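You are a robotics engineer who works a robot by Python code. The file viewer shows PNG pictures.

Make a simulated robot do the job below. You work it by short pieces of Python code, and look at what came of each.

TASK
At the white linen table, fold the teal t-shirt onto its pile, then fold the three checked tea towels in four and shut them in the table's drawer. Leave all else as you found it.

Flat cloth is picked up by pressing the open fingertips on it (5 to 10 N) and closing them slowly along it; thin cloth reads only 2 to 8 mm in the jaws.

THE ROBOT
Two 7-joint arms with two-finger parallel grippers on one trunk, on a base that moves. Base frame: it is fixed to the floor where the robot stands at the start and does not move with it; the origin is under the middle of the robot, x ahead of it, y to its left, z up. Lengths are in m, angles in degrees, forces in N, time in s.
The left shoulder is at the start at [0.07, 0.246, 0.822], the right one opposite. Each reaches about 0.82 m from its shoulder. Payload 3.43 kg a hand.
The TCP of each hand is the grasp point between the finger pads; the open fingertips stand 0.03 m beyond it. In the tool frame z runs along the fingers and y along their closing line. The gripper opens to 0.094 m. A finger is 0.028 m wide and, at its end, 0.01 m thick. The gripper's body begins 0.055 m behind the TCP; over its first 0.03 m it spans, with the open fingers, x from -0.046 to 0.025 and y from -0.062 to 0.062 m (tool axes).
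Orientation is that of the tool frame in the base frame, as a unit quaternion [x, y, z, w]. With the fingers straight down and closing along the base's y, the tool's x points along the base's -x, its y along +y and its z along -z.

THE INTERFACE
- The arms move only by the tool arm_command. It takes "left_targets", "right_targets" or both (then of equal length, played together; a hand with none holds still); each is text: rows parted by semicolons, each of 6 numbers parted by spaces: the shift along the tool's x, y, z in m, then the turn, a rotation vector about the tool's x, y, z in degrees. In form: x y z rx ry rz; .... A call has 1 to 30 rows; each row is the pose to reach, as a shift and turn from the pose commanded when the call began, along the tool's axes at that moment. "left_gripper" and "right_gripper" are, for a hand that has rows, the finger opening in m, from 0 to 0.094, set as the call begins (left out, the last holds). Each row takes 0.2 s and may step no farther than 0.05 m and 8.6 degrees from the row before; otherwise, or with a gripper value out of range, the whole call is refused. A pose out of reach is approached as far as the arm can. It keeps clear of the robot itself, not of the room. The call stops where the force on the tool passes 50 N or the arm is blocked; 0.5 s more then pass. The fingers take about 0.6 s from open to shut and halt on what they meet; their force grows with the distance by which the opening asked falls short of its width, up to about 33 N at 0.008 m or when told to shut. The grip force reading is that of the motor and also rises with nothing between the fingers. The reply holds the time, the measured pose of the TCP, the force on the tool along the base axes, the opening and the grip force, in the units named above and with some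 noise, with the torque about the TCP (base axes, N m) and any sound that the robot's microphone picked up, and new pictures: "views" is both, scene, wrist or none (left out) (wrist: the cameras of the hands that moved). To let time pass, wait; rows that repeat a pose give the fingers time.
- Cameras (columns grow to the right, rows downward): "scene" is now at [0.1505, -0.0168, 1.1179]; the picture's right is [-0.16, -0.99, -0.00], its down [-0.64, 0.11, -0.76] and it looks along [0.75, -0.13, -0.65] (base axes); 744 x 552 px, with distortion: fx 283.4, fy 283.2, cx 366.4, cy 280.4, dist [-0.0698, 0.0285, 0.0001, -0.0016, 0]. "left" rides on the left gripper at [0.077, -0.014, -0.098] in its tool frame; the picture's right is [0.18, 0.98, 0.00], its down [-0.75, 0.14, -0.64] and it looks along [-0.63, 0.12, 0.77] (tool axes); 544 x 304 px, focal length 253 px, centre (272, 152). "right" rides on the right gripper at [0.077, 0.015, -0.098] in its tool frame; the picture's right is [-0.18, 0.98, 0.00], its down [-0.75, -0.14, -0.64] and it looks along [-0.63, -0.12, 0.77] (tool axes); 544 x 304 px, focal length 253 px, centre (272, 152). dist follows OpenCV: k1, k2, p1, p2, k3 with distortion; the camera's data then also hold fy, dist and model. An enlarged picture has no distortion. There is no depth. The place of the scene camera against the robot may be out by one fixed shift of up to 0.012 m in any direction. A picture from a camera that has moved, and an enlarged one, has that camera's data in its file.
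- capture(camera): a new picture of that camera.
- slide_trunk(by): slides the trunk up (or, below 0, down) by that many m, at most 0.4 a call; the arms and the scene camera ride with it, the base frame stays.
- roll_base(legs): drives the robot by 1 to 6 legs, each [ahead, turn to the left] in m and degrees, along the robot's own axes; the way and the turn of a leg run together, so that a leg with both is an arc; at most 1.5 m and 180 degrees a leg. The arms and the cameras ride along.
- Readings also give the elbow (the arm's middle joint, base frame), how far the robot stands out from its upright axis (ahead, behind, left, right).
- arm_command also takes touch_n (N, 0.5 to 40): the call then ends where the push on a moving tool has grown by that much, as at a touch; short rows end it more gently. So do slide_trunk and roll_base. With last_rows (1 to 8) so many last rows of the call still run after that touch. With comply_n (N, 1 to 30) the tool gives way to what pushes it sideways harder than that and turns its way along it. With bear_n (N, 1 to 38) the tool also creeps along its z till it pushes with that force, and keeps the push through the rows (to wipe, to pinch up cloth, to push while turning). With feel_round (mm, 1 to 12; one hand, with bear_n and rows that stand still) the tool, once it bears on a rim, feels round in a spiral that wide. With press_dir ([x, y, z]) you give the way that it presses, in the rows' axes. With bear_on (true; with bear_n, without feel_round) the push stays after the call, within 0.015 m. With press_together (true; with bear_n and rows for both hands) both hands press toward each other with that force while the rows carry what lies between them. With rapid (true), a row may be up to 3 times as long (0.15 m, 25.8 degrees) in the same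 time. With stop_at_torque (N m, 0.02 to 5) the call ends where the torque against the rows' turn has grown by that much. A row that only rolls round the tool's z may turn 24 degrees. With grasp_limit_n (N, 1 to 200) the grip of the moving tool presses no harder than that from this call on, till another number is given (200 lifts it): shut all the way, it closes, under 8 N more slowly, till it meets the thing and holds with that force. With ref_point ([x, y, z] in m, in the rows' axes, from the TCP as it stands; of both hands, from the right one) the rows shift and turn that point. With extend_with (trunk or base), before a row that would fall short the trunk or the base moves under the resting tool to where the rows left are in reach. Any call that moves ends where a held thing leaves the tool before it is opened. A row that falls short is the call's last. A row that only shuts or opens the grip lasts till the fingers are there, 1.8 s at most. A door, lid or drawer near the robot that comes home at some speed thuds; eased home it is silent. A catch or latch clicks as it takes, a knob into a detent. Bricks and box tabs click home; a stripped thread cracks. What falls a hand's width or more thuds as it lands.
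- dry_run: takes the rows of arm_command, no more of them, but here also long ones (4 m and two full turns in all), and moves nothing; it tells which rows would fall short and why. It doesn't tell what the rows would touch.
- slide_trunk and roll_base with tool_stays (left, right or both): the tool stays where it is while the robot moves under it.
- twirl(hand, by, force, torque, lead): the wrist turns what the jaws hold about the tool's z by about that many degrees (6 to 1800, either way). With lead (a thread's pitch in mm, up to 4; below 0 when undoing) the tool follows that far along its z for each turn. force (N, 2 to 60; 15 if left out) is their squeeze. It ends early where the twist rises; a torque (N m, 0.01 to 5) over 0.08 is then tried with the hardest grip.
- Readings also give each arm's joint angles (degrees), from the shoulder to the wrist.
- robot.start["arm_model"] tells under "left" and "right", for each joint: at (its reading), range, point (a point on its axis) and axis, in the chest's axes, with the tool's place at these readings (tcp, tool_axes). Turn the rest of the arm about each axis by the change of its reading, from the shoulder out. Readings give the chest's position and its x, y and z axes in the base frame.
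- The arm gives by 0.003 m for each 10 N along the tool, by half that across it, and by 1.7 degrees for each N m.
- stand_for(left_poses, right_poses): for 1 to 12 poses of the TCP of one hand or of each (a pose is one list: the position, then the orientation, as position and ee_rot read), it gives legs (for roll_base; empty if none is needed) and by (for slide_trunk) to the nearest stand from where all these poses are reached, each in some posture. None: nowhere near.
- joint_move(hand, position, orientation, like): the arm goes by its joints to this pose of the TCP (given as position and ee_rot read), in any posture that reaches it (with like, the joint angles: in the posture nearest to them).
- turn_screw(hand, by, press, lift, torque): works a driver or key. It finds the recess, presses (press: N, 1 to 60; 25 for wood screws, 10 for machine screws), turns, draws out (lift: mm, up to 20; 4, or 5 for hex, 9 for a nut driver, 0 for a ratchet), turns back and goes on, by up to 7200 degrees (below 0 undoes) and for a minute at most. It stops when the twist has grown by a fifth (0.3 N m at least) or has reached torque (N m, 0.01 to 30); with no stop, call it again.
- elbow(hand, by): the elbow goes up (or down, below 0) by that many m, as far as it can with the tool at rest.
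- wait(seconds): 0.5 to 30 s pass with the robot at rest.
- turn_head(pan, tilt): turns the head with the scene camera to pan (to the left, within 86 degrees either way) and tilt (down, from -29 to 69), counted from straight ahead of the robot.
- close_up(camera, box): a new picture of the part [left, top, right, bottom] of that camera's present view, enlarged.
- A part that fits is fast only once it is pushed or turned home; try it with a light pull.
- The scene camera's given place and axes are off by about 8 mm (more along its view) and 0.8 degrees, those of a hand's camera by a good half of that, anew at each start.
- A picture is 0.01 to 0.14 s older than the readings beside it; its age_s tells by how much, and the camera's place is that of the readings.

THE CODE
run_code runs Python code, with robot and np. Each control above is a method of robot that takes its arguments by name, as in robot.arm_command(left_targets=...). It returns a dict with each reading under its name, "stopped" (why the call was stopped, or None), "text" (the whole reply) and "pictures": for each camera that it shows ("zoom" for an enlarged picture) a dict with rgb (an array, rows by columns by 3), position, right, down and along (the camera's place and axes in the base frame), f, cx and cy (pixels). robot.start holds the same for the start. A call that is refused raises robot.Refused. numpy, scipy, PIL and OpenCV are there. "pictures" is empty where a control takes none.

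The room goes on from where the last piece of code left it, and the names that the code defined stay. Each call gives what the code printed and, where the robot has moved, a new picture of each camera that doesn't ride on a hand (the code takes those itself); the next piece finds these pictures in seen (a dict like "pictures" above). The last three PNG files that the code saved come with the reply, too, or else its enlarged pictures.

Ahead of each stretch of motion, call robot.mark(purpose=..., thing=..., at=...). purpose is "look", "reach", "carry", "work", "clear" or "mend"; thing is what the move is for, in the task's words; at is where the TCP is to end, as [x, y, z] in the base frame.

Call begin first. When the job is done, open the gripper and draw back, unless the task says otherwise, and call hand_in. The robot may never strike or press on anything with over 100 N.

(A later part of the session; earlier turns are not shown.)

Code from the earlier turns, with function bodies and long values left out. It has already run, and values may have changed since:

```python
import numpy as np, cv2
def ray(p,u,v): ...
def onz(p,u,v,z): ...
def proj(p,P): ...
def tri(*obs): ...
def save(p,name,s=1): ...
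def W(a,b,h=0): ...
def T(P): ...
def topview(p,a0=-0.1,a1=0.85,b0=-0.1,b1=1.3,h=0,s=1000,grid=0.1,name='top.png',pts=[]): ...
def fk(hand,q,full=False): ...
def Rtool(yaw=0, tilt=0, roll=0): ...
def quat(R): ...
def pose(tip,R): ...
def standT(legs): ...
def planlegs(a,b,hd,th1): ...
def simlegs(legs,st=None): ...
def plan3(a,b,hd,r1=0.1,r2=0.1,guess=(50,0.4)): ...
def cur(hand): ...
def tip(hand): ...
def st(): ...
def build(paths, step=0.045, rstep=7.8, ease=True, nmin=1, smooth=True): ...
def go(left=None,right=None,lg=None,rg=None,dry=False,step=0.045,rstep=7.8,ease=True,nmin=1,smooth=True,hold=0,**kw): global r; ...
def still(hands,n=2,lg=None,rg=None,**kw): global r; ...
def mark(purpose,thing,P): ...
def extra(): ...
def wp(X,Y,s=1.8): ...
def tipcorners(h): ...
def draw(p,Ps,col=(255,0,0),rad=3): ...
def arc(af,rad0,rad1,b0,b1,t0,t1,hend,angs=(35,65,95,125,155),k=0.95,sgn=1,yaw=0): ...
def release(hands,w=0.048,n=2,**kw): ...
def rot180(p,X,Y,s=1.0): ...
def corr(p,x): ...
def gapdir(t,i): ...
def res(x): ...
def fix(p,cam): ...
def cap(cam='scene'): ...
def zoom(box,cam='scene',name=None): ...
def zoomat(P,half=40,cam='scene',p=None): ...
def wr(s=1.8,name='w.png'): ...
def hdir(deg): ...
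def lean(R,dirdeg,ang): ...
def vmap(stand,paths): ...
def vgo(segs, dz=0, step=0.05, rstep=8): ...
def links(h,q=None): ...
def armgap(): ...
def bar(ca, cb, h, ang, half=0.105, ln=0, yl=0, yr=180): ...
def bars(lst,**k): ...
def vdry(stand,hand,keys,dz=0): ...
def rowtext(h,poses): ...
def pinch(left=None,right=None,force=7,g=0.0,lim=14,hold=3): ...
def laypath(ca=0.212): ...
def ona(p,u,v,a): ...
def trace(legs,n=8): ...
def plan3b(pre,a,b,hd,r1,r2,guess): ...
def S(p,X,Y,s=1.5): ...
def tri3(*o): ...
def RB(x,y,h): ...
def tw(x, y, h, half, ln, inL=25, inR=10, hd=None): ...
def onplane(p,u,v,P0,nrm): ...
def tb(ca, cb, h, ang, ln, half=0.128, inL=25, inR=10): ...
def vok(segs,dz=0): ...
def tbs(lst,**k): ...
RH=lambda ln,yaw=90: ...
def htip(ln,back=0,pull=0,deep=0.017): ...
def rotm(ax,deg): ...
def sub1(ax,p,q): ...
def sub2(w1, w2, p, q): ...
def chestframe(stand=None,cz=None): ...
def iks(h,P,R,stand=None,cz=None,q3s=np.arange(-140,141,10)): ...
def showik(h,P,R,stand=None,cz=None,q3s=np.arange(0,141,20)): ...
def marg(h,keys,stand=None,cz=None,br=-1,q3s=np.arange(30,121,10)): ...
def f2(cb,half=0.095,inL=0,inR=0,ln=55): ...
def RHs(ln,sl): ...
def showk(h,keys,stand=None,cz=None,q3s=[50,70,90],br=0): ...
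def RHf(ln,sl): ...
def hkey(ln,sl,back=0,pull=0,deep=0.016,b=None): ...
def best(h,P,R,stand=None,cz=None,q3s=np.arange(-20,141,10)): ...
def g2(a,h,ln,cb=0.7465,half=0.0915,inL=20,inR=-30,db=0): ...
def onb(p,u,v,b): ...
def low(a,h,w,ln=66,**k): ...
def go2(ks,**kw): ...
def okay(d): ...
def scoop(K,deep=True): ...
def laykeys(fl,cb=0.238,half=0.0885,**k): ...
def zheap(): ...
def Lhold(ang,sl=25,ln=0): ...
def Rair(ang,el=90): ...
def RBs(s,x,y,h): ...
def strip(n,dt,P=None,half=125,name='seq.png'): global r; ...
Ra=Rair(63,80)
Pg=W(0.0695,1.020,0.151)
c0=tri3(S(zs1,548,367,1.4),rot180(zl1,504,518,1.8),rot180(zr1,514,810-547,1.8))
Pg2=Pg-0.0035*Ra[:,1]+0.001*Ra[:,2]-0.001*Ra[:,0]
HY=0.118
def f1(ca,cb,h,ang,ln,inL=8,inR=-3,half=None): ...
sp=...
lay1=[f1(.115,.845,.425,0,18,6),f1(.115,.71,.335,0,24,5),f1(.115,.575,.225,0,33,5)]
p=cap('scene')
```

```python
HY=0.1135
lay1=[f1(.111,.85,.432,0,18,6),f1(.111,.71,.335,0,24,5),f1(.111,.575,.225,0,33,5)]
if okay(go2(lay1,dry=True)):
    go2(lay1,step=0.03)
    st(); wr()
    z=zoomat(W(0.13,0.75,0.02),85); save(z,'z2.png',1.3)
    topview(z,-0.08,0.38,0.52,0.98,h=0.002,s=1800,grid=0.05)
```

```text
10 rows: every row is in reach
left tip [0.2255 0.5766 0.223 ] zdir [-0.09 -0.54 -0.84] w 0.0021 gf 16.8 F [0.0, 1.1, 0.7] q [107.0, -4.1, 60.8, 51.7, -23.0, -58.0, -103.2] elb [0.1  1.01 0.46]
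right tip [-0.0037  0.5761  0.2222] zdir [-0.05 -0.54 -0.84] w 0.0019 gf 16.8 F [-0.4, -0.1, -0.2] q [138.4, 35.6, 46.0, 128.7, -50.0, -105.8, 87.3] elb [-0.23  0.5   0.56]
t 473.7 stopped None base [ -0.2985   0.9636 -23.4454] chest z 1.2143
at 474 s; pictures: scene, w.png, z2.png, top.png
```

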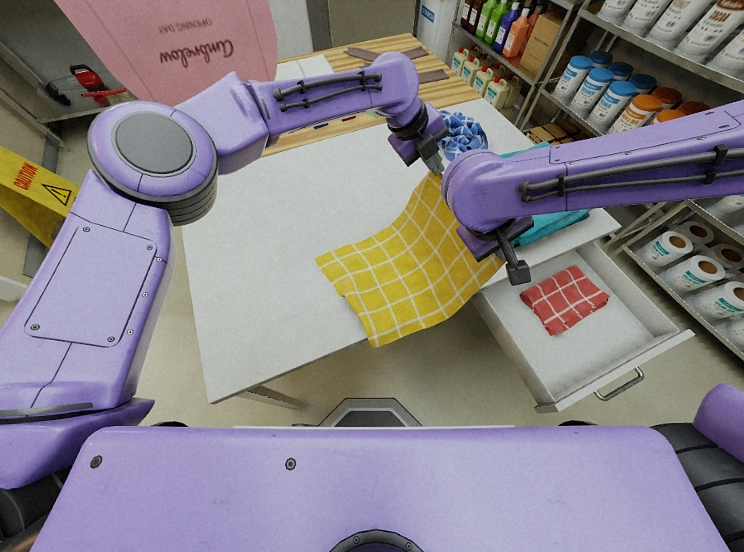

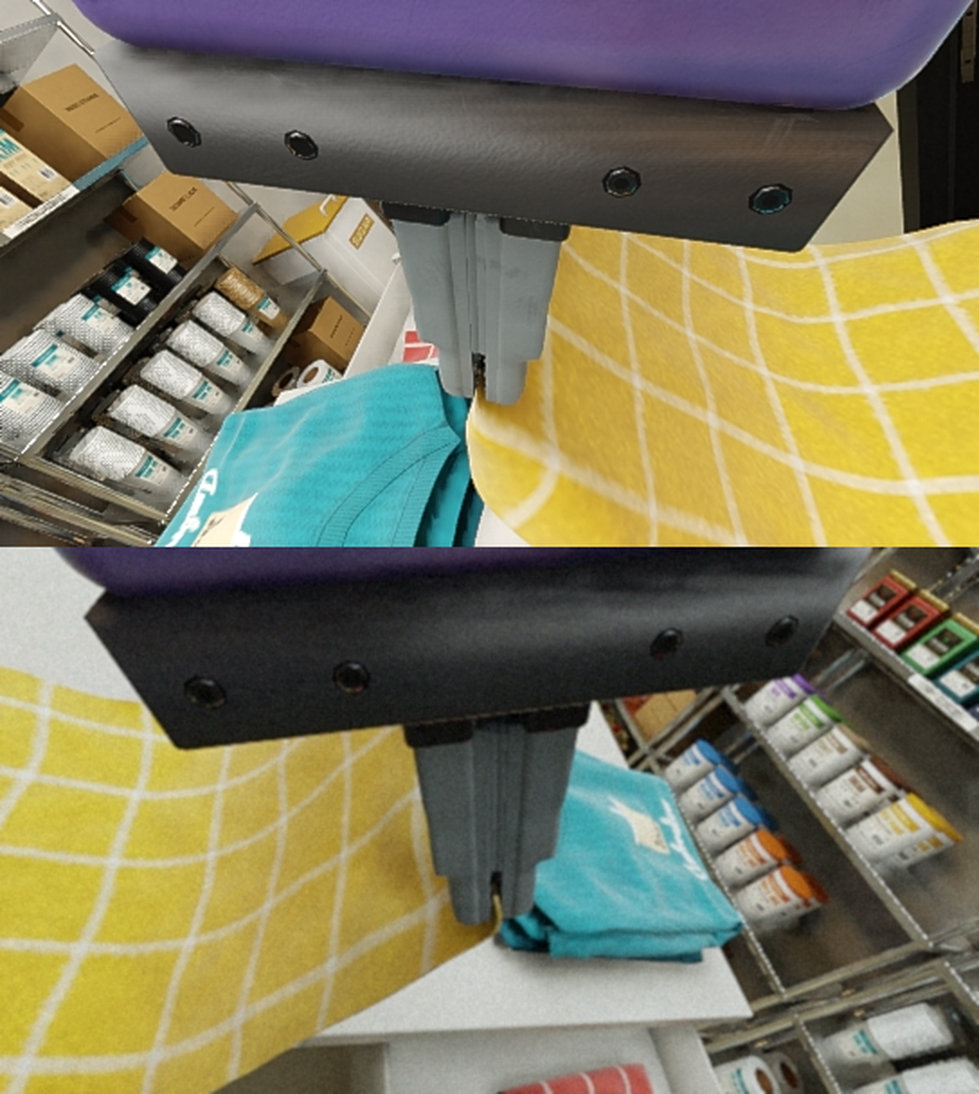

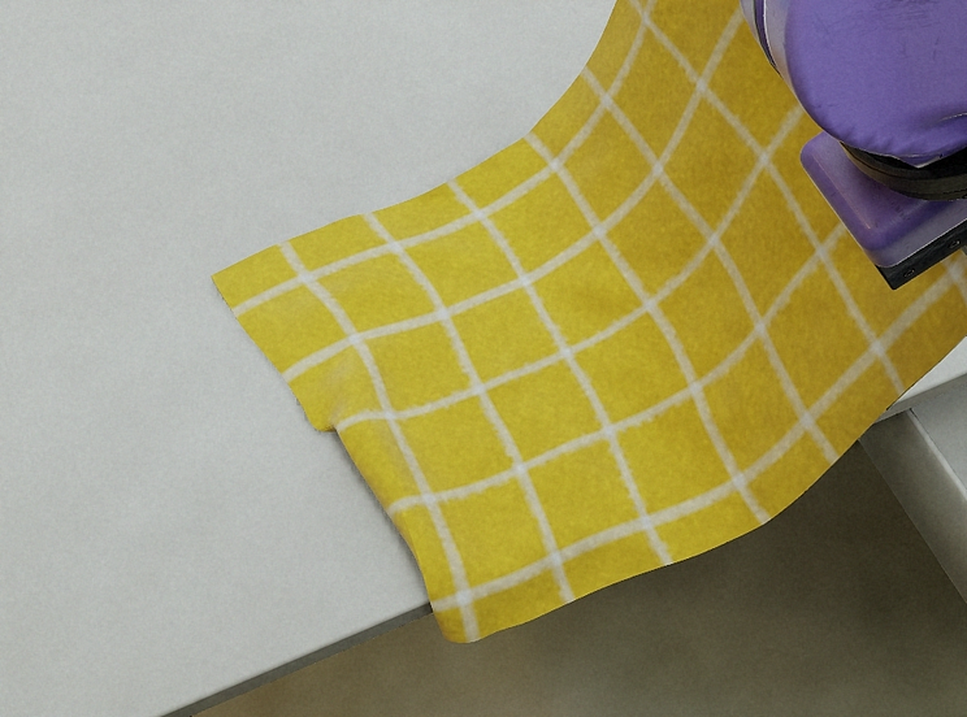

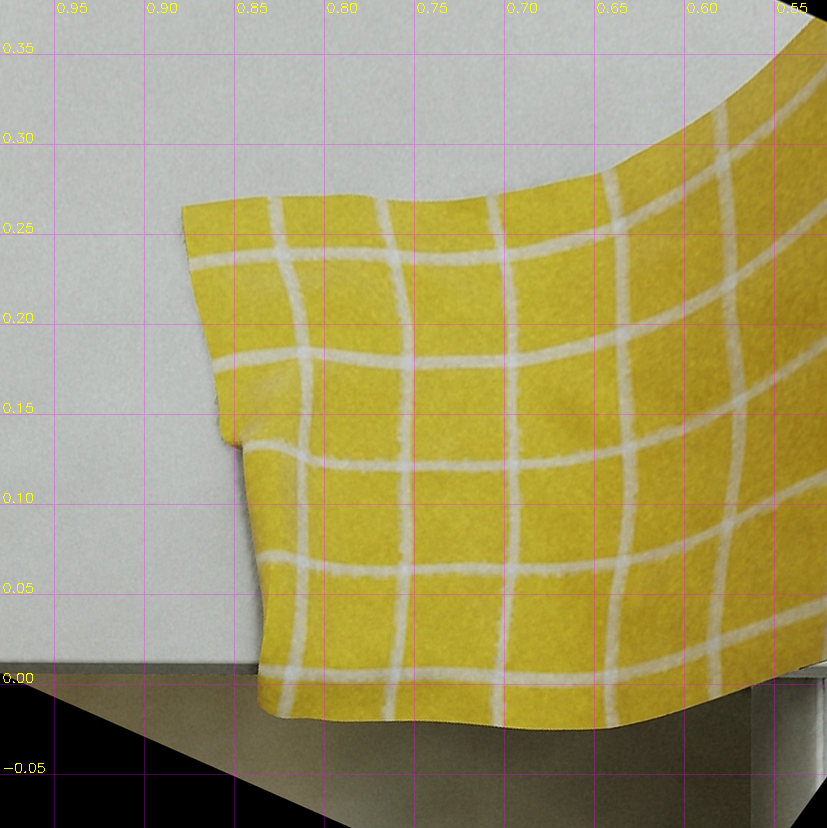

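```python
up=[f1(.112,.71,.335,0,24,5),f1(.113,.83,.43,0,18,7),f1(.113,.878,.455,0,16,8)]
lay1=[f1(.113,.82,.428,0,18,7),f1(.113,.755,.39,0,21,6),f1(.113,.685,.335,0,26,5),f1(.113,.568,.225,0,35,5)]
if okay(go2(up+lay1,dry=True)):
    mark('mend','yellow checked tea towel',lay1[-1][1][0])
    go2(up+lay1,step=0.03)
    st()
    z=zoomat(W(0.13,0.75,0.02),85); save(z,'z2.png',1.3)
    topview(z,-0.08,0.38,0.52,0.98,h=0.002,s=1800,grid=0.05)
```

```text
18 rows: every row is in reach
left tip [0.2268 0.5679 0.2251] zdir [-0.09 -0.57 -0.82] w 0.0021 gf 16.5 F [0.4, 1.6, 1.2] q [106.4, -4.7, 60.9, 50.6, -22.3, -56.1, -104.9] elb [0.1  1.   0.46]
right tip [-0.0005  0.5676  0.2246] zdir [-0.05 -0.57 -0.82] w 0.0019 gf 16.5 F [0.2, 0.2, -0.6] q [135.5, 37.1, 48.2, 128.1, -50.7, -111.1, 90.4] elb [-0.22  0.49  0.55]
t 480.2 stopped None base [ -0.2985   0.9636 -23.4454] chest z 1.2147
at 480 s; pictures: scene, z2.png, top.png
```

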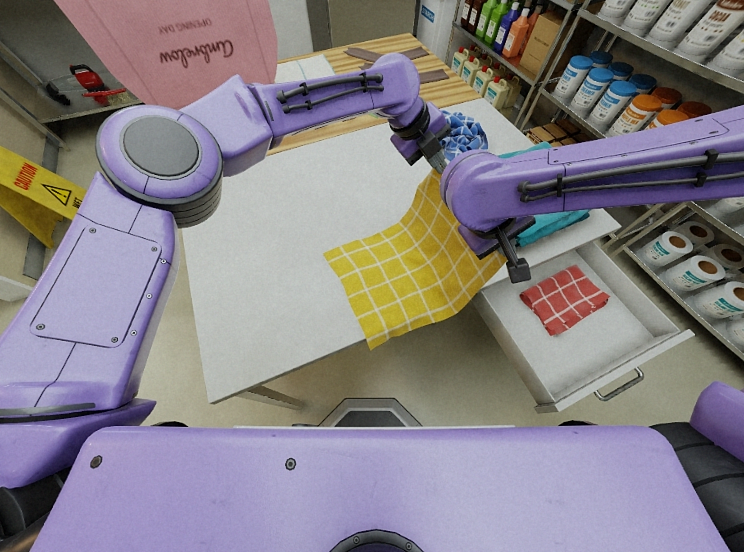

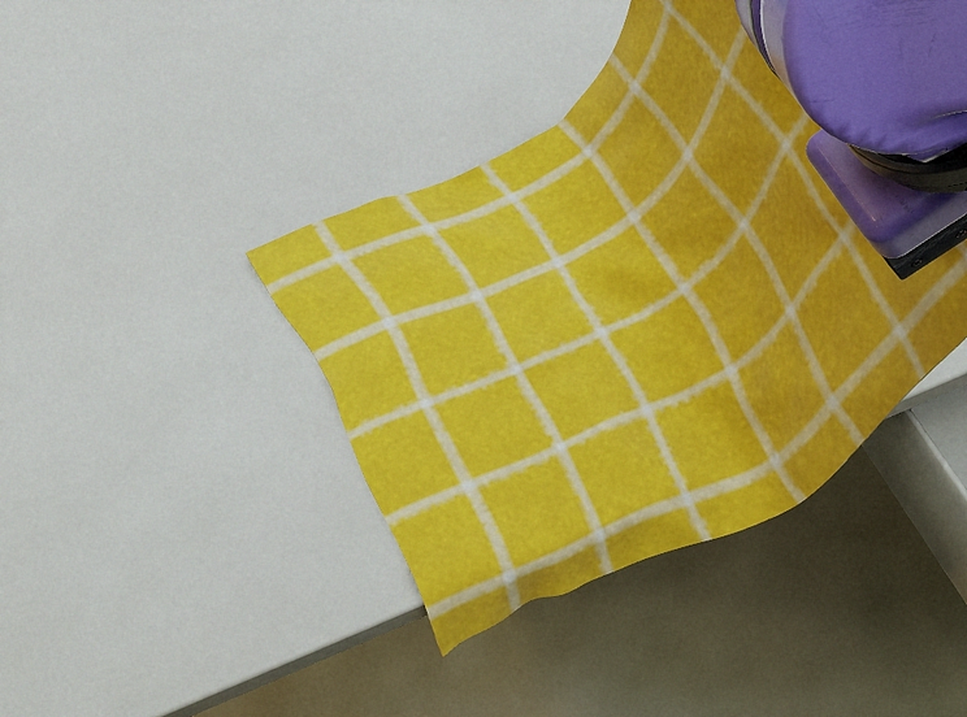

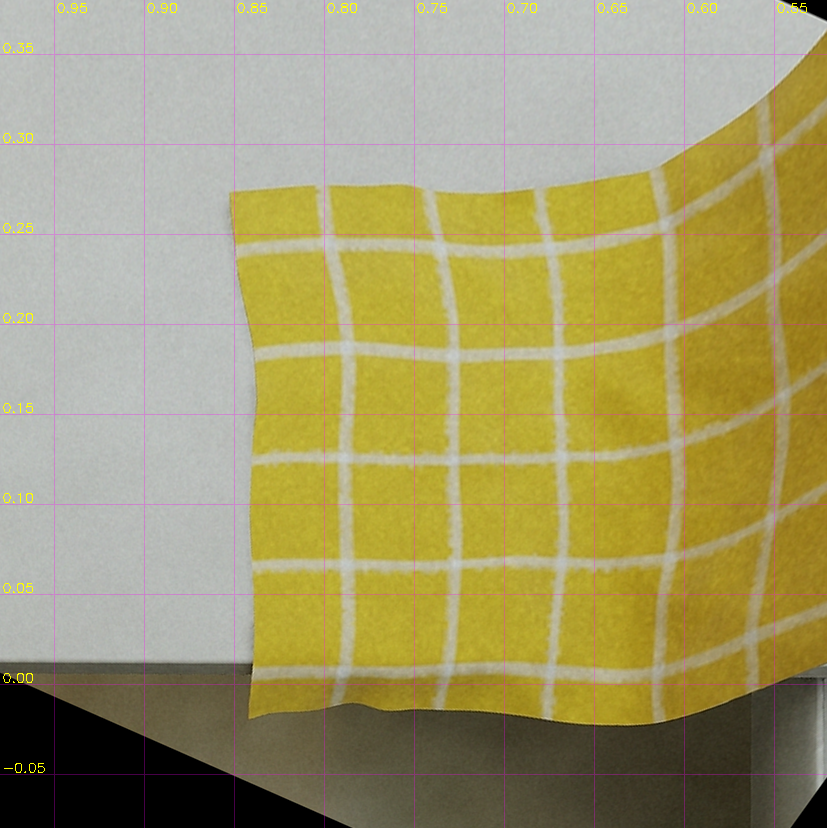

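```python
for sl in (6,12,18,25):
    lay2=[f1(.110,.595,.20,0,36,6,0),f1(.108,.672,.175,0,40,6+(sl-6)*.4,0),f1(.107,.765,.10,0,45,6+(sl-6)*.8,0),f1(.1065,.826,.02,0,48,sl,0)]
    out=[f1(.1065,.862,.034,0,46,sl,0),f1(.1065,.865,.07,0,36,sl,0)]
    print(sl,[best('left',*k[0]) for k in lay2[2:]])
    if okay(go2(lay2+out,dry=True)): break
```

```text
6 [(45, [96, 39, 60, 98, -48, -26, -121]), (46, [53, 51, 100, 96, -68, -39, -125])]
11 rows: every row is in reach
at 480 s; pictures: scene
```

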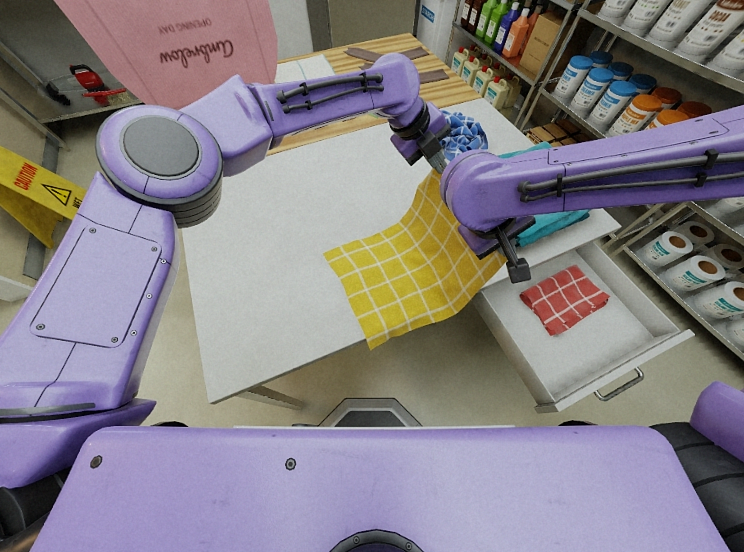

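```python
mark('work','yellow checked tea towel',lay2[-1][1][0])
go2(lay2,step=0.03)
st(); wr()
z=zoomat(W(0.15,0.77,0.0),65)
topview(z,-0.08,0.38,0.52,0.98,h=0.004,s=1800,grid=0.05)
```

```text
left tip [0.2212 0.8261 0.0193] zdir [-0.1  -0.74 -0.66] w 0.0021 gf 16.6 F [0.5, 1.3, 1.4] q [81.5, 48.4, 63.6, 96.4, -40.2, -22.7, -147.3] elb [0.14 1.26 0.35]
right tip [-0.0081  0.8262  0.0193] zdir [ 0.01 -0.74 -0.67] w 0.0019 gf 16.4 F [0.3, 0.4, -0.5] q [88.7, -22.2, 52.5, 91.9, -47.3, -126.8, 136.5] elb [-0.04  0.73  0.37]
t 483.6 stopped None base [ -0.2985   0.9636 -23.5454] chest z 1.2146
at 484 s; pictures: scene, w.png, top.png
```

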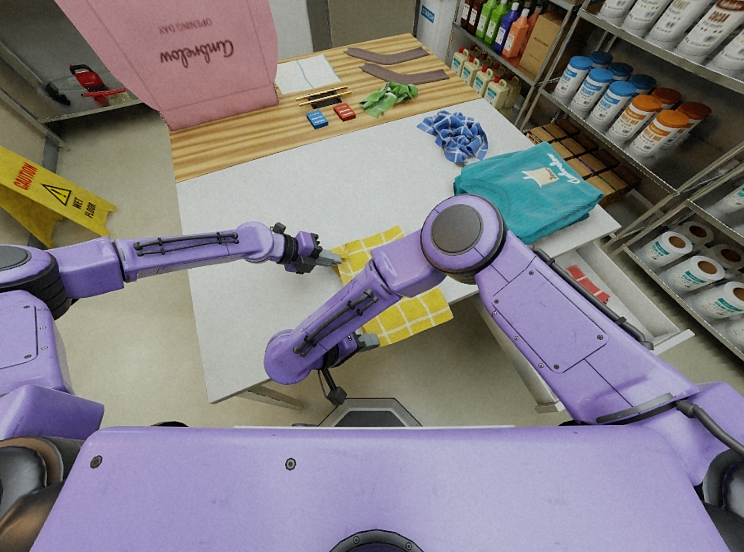

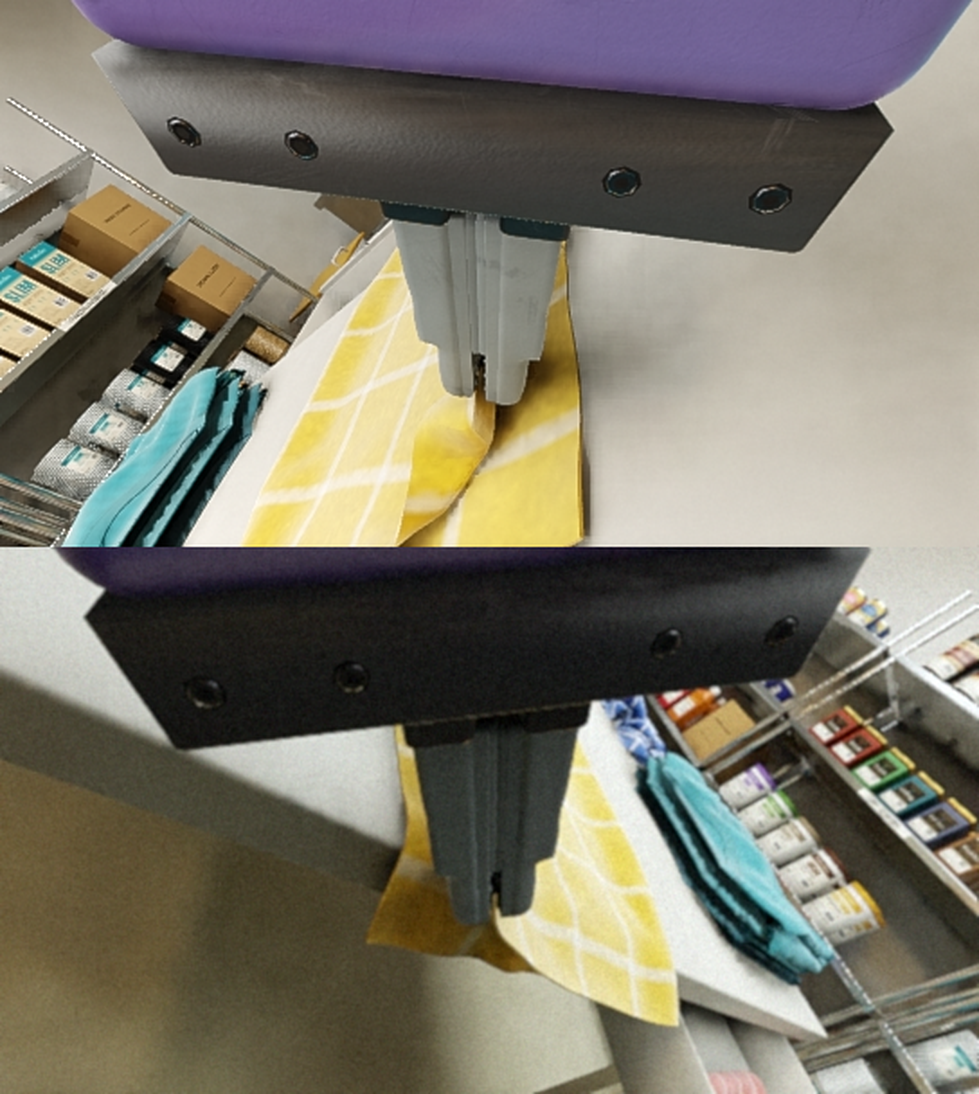

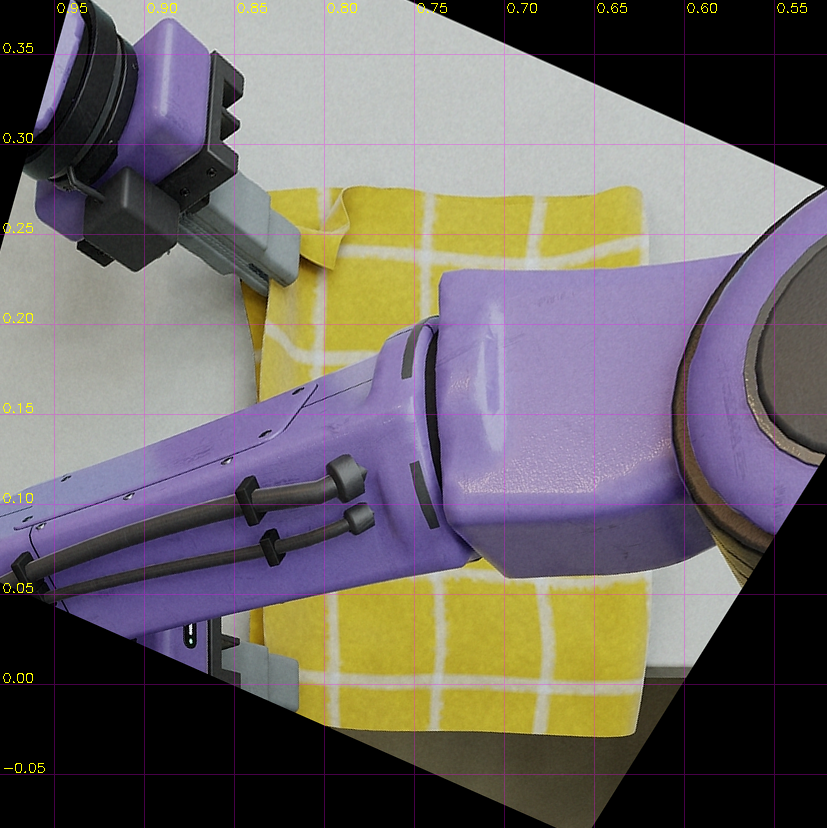

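```python
out=[f1(.1065,.858,.03,0,46,sl,0),f1(.1065,.862,.065,0,36,sl,0)]
if okay(go2(out,dry=True)):
    mark('clear','yellow checked tea towel',out[-1][1][0])
    release(['left','right'],0.018,2)
    go2(out,step=0.022)
    st(); wr()
    z=zoomat(W(0.15,0.77,0.0),65)
    topview(z,-0.08,0.38,0.52,0.98,h=0.004,s=1800,grid=0.05)
```

```text
4 rows: every row is in reach
left tip [0.2204 0.8622 0.0646] zdir [-0.1  -0.59 -0.8 ] w 0.0181 gf 0.1 F [1.0, 1.7, 1.1] q [105.4, 47.7, 46.3, 105.5, -48.6, -29.4, -122.9] elb [0.14 1.26 0.43]
right tip [-0.0062  0.862   0.0643] zdir [ 0.   -0.59 -0.81] w 0.0178 gf 0.1 F [0.1, 0.4, -0.7] q [88.7, -13.9, 66.4, 99.6, -47.9, -130.4, 138.8] elb [-0.04  0.69  0.38]
t 486.2 stopped None base [ -0.2985   0.9636 -23.4454] chest z 1.2145
at 486 s; pictures: scene, w.png, top.png
```

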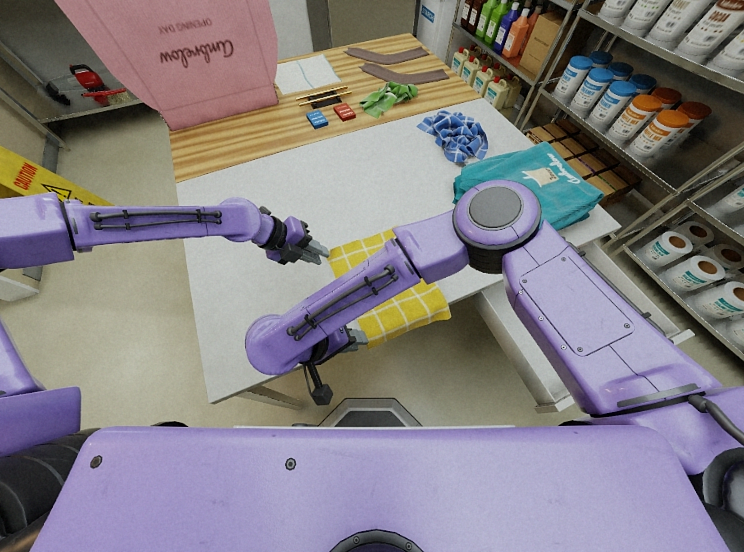

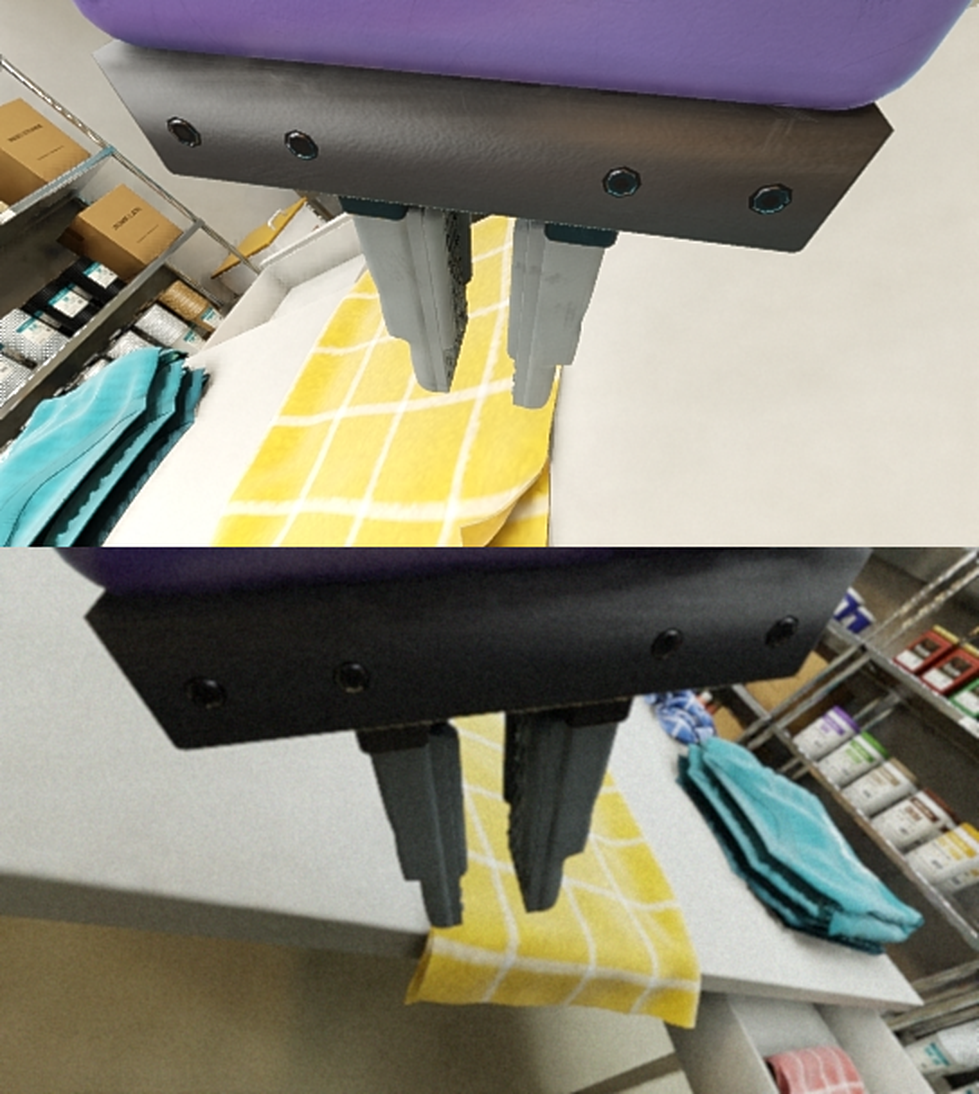

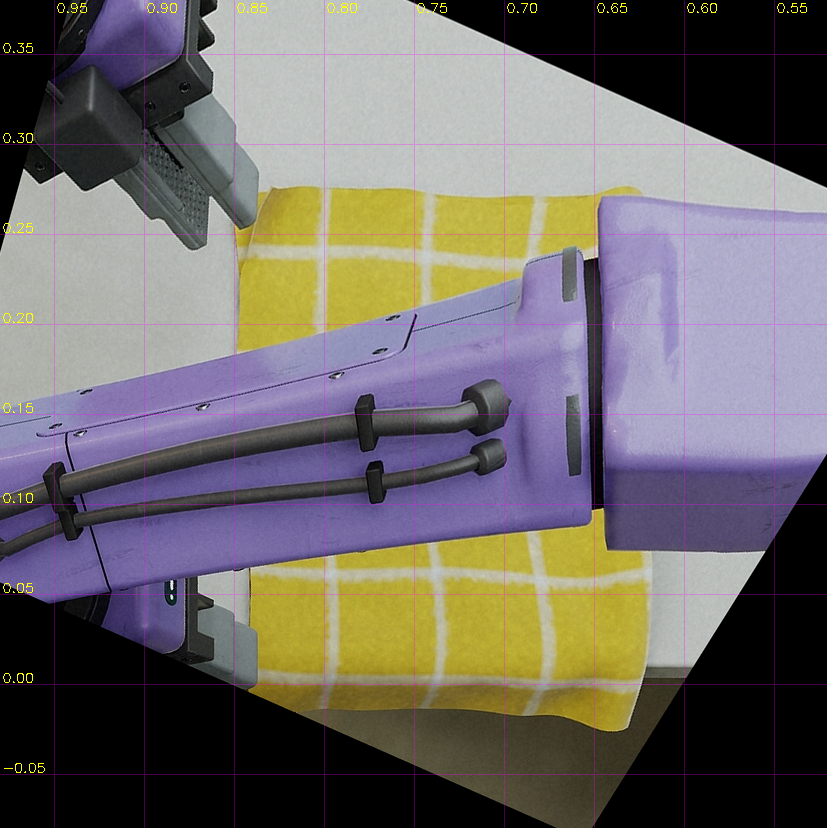

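```python
mark('reach','yellow checked tea towel',W(0.0,0.643,0))
r=robot.roll_base(legs=[[-0.09,0]]); st()
K2=dict(cb=0.732,half=0.089)
pre=g2(-0.045,-0.005,66,db=0.022,**K2)
Lret=[(W(0.11,0.915,0.08),lean(Rtool(-160),-95,30)),(W(0.07,0.905,0.08),lean(Rtool(-135),-75,22)),(W(0.01,0.875,0.07),lean(Rtool(-112),-35,30)),(W(-0.035,0.852,0.035),g2(0,0,52)[0][1]),pre[0]]
Rret=[(W(-0.06,0.80,0.06),lean(Rtool(18),-85,30)),(W(-0.04,0.71,0.055),lean(Rtool(42),-70,26)),(W(-0.04,0.67,0.045),lean(Rtool(62),-52,36)),(W(-0.043,0.662,0.025),g2(0,0,52)[1][1]),pre[1]]
d=go(left=Lret,right=Rret,dry=True)
showk('right',Rret,q3s=[40,70],br=-1)
```

```text
left tip [0.1361 0.9063 0.0671] zdir [-0.1  -0.59 -0.8 ] w 0.0181 gf 0.0 F [0.2, 2.0, 1.3] q [104.8, 44.4, 46.8, 103.2, -47.9, -29.5, -121.5] elb [0.06 1.28 0.43]
right tip [-0.0908  0.9065  0.0665] zdir [ 0.  -0.6 -0.8] w 0.0178 gf 0.1 F [0.4, 0.8, -0.1] q [88.2, -10.8, 66.6, 101.6, -49.9, -129.9, 137.6] elb [-0.12  0.71  0.37]
t 488.3 stopped None base [ -0.3752   0.9958 -23.4454] chest z 1.2144
16 rows: every row is in reach
[-0.06  0.8   0.06] [40, 113, -56, -63, 79] | [70, 113, -69, -124, 103]
[-0.04  0.71  0.06] [40, 120, -84, -73, 57] | [70, 120, -89, -109, 59]
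[-0.04  0.67  0.05] [40, 126, -110, -85, 51] | [70, 126, -114, -106, 39]
[-0.04  0.66  0.03] [40, 126, -144, -108, 59] | [70, 126, -160, -104, 35]
[-0.04  0.67 -0.01] [40, 117, -158, -118, 74] | [70, 117, 177, -104, 48]
at 488 s; pictures: scene
```

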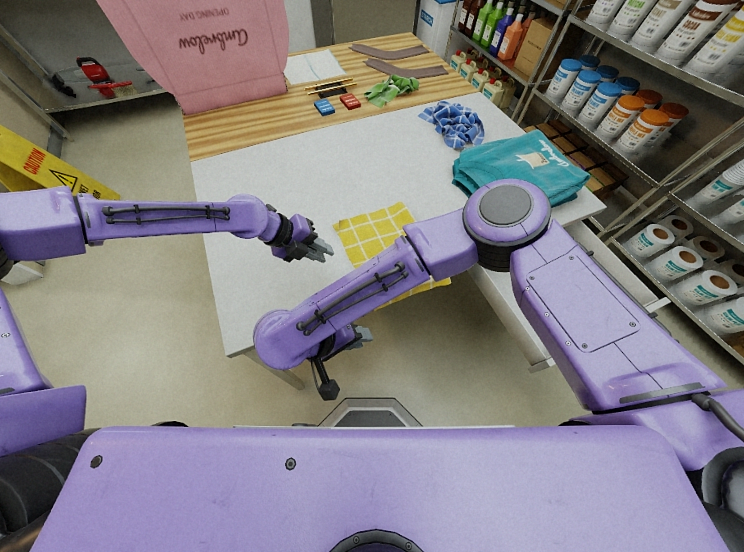

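```python
go(left=Lret,right=Rret,lg=0.07,rg=0.07,grasp_limit_n=200)
st(); wr()
z=zoomat(W(0.12,0.74,0.0),65)
topview(z,-0.08,0.38,0.52,0.98,h=0.004,s=1800,grid=0.05)
```

```text
left short by 0.0083
right short by 0.008
left tip [-0.0427  0.8354 -0.0076] zdir [ 0.86 -0.34 -0.39] w 0.0699 gf 0.1 F [2.6, 1.1, -0.3] q [75.1, -13.4, 38.4, 106.0, -108.7, -139.9, 120.4] elb [-0.01  1.01  0.3 ]
right tip [-0.0425  0.6584 -0.0085] zdir [ 0.79 -0.5  -0.36] w 0.0697 gf 0.0 F [0.7, -0.9, -0.3] q [64.9, 39.1, 48.7, 118.2, -163.9, -118.3, 66.6] elb [-0.29  0.51  0.27]
t 493.4 stopped None base [ -0.3748   0.9957 -23.5454] chest z 1.2148
at 493 s; pictures: scene, w.png, top.png
```

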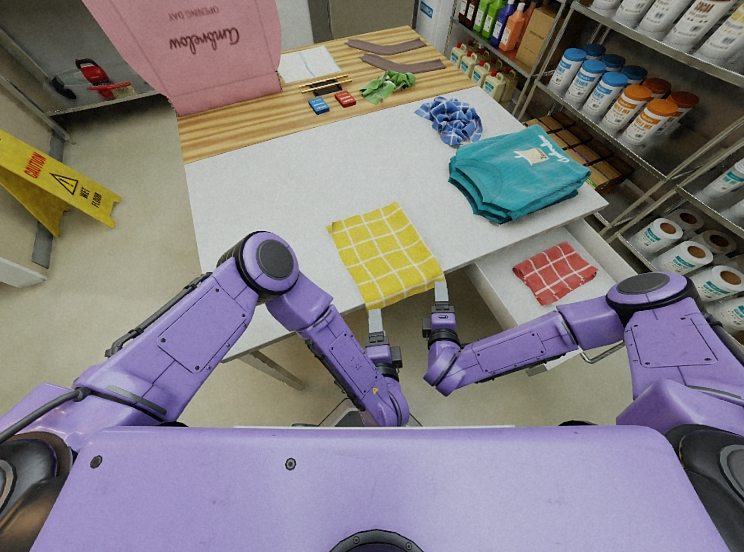

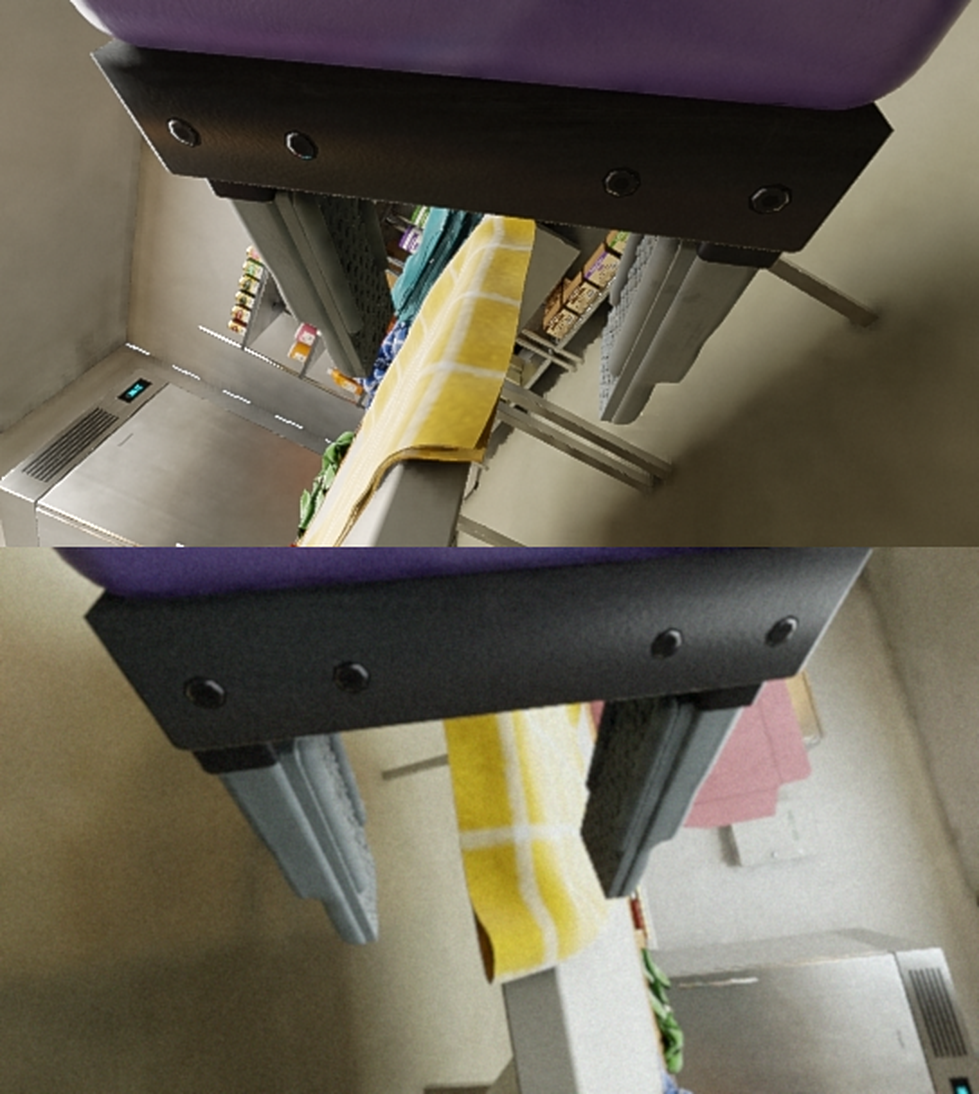

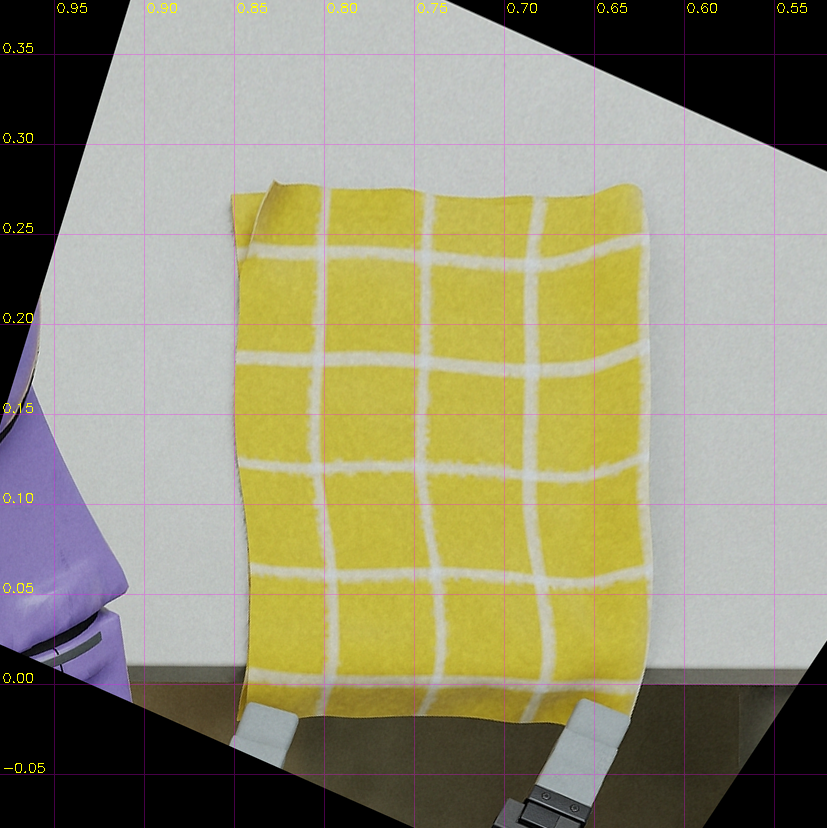

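```python
def tv(z,a,b,h=0.004):
    u,v=proj(z,W(a,b,h))[0]; return (z,u,v)
def tvp(z,X,Y,h=0.004,a1=0.38,b1=0.98,s=1800): return tv(z,a1-Y/s,b1-X/s,h)
print('L corner'); tri3(wp(486,460),tvp(z,238,720))
print('L stripe'); tri3(wp(505,376),tvp(z,320,716))
print('R stripe'); tri3(wp(461,840),tvp(z,527,722))
print('R corner'); tri3(wp(493,982),tvp(z,630,720))
print('table edge',onb(*wp(405,461),0.85),ona(*wp(556,966),0.009))
```

```text
L corner
[-0.0099  0.8432 -0.0254] [0.0002 0.0002]
L stripe
[-0.0064  0.7952 -0.0279] [0.0002 0.0002]
R stripe
[-0.0114  0.6768 -0.0262] [0.0017 0.0017]
R corner
[-0.0111  0.6192 -0.0224] [0.0019 0.0019]
table edge [-0.0001  0.85   -0.0006] [ 0.009   0.6208 -0.0018]
at 493 s; pictures: none, as the robot has not moved
```

```python
K2=dict(cb=0.7285,half=0.0915)
w=0.07
ks=[low(-0.028,-0.044,w,db=0.01,**K2),low(0.0,-0.046,w,**K2),low(0.012,-0.041,w,**K2),low(0.008,-0.0345,w,**K2),low(0.0,-0.027,w,**K2),low(-0.007,-0.016,w,**K2)]
fin=g2(0.0,0.005,66,**K2)
if okay(go2(ks+[fin],dry=True)):
    go2(ks,step=0.009)
    wr()
    go2([g2(0.002,0.009,66,**K2)],lg=0.034,rg=0.034,nmin=2,ease=False)
    go2([fin],lg=0,rg=0,nmin=4,hold=2,ease=False,grasp_limit_n=18)
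    st()
    zl=zoomat(tip('left'),45,'left'); zrr=zoomat(tip('right'),45,'right')
    save(np.concatenate([zl['rgb'][::-1,::-1],zrr['rgb'][::-1,::-1]],0),'z.png',1.8)
    z=zoomat(W(0.03,0.73,0),40); save(z,'z2.png',1.3)
```

```text
4 rows: every row is in reach
left tip [-0.0001  0.8199  0.0056] zdir [ 0.86 -0.34 -0.38] w 0.0029 gf 17.3 F [3.2, 0.7, 1.3] q [79.9, -9.2, 40.4, 105.9, -116.8, -129.6, 110.6] elb [0.01 1.03 0.32]
right tip [0.0007 0.6368 0.0045] zdir [ 0.79 -0.5  -0.35] w 0.0063 gf 28.5 F [1.0, -0.6, -0.2] q [84.4, 25.7, 33.4, 115.4, -148.2, -114.4, 78.9] elb [-0.22  0.54  0.34]
t 499.8 stopped None base [ -0.3748   0.9957 -23.5454] chest z 1.2147
at 502 s; pictures: scene, w.png, z.png, z2.png
```

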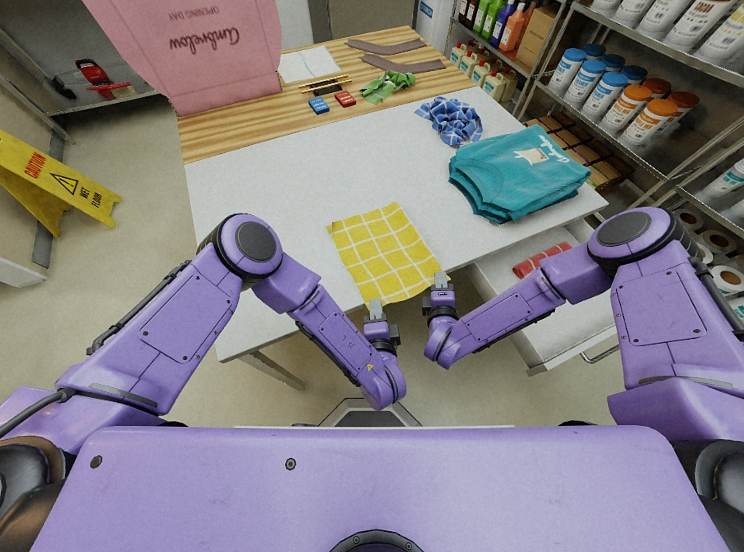

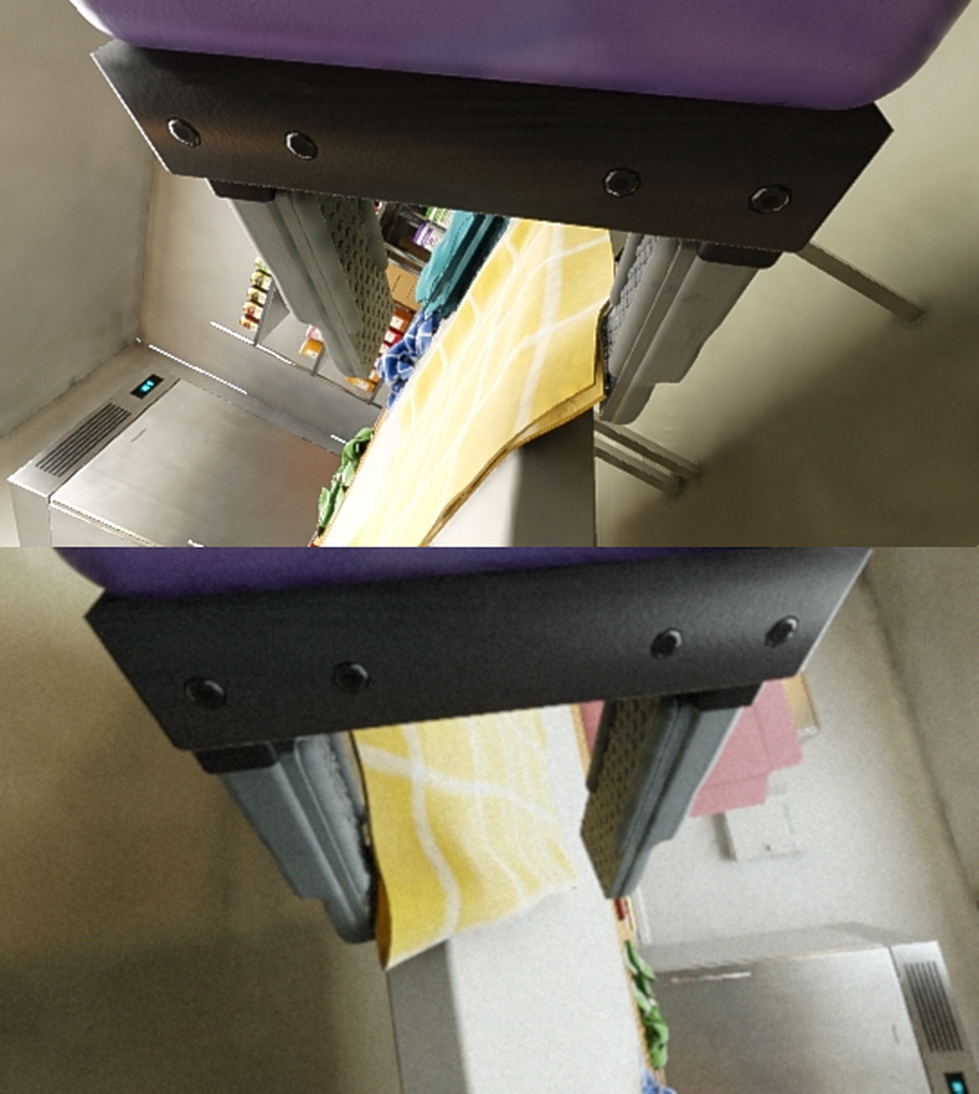

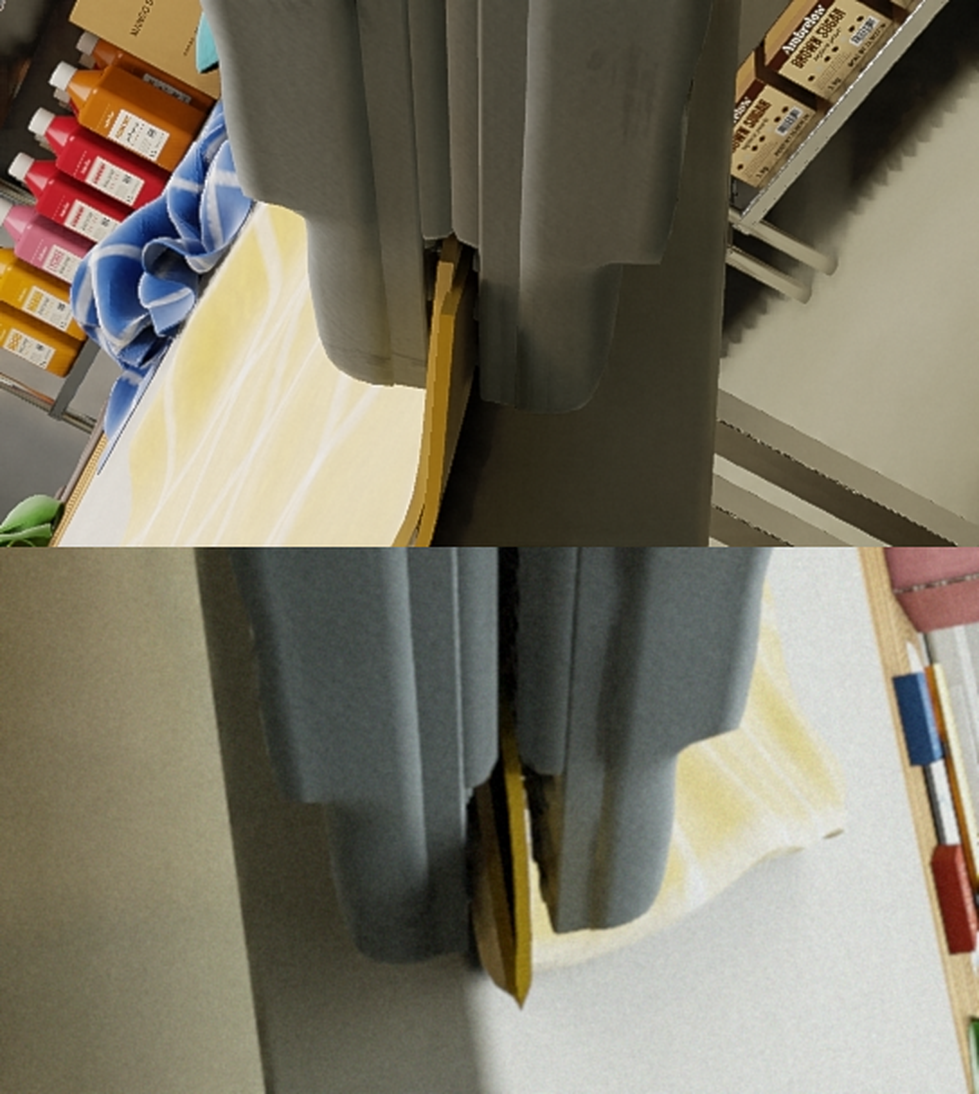

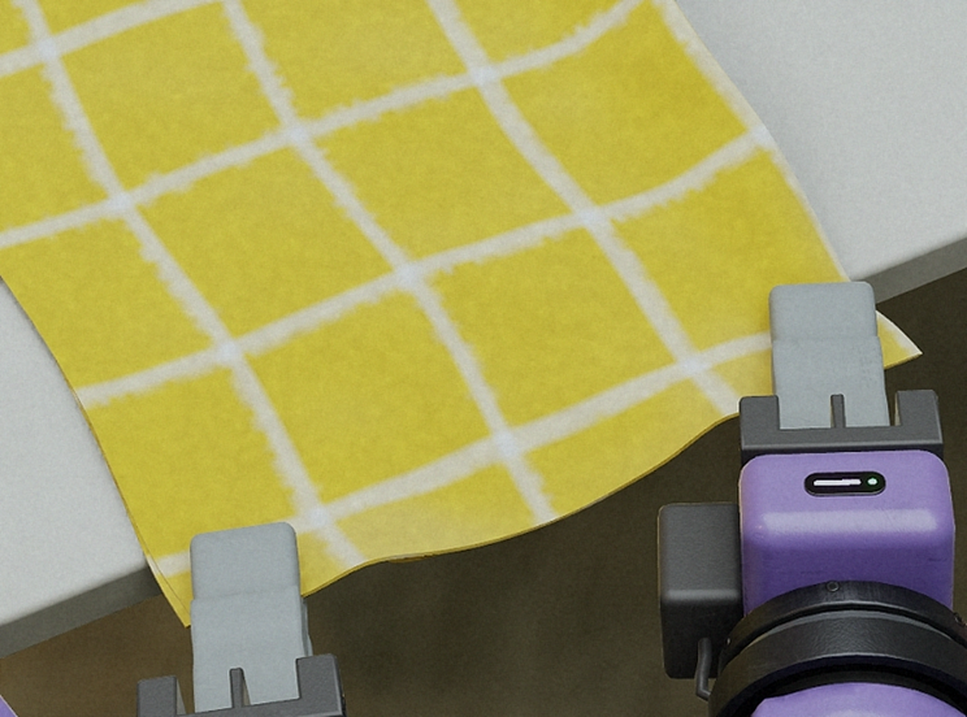

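```python
ks=[g2(-0.004,0.02,62,**K2),g2(-0.012,0.12,42,**K2),g2(-0.04,0.225,20,**K2),g2(-0.04,0.272,10,**K2),g2(-0.012,0.25,8,**K2),g2(0.05,0.238,8,**K2),g2(0.11,0.203,10,**K2),g2(0.19,0.105,16,**K2),g2(0.235,0.05,22,**K2)]
if okay(go2(ks,dry=True)):
    mark('work','yellow checked tea towel',ks[-1][1][0])
    go2(ks,step=0.03)
    st()
    z0=zoomat(W(0.07,0.73,0),55); save(z0,'z.png',1.3)
    topview(z0,-0.08,0.25,0.55,0.95,h=0.004,s=2000,grid=0.05)
```

```text
17 rows: every row is in reach
left tip [0.2349 0.8213 0.0488] zdir [ 0.35 -0.34 -0.87] w 0.0029 gf 17.1 F [0.8, 0.8, -0.2] q [78.3, 32.5, 81.9, 88.4, -105.3, -62.3, 14.4] elb [0.07 1.21 0.33]
right tip [0.234  0.6369 0.0512] zdir [ 0.32 -0.5  -0.8 ] w 0.0063 gf 28.6 F [-0.3, 0.0, 0.2] q [91.7, -1.9, 51.0, 52.3, -84.8, -72.3, -19.5] elb [-0.13  0.66  0.38]
t 511.1 stopped None base [ -0.3748   0.9957 -23.5454] chest z 1.2124
at 511 s; pictures: scene, z.png, top.png
```

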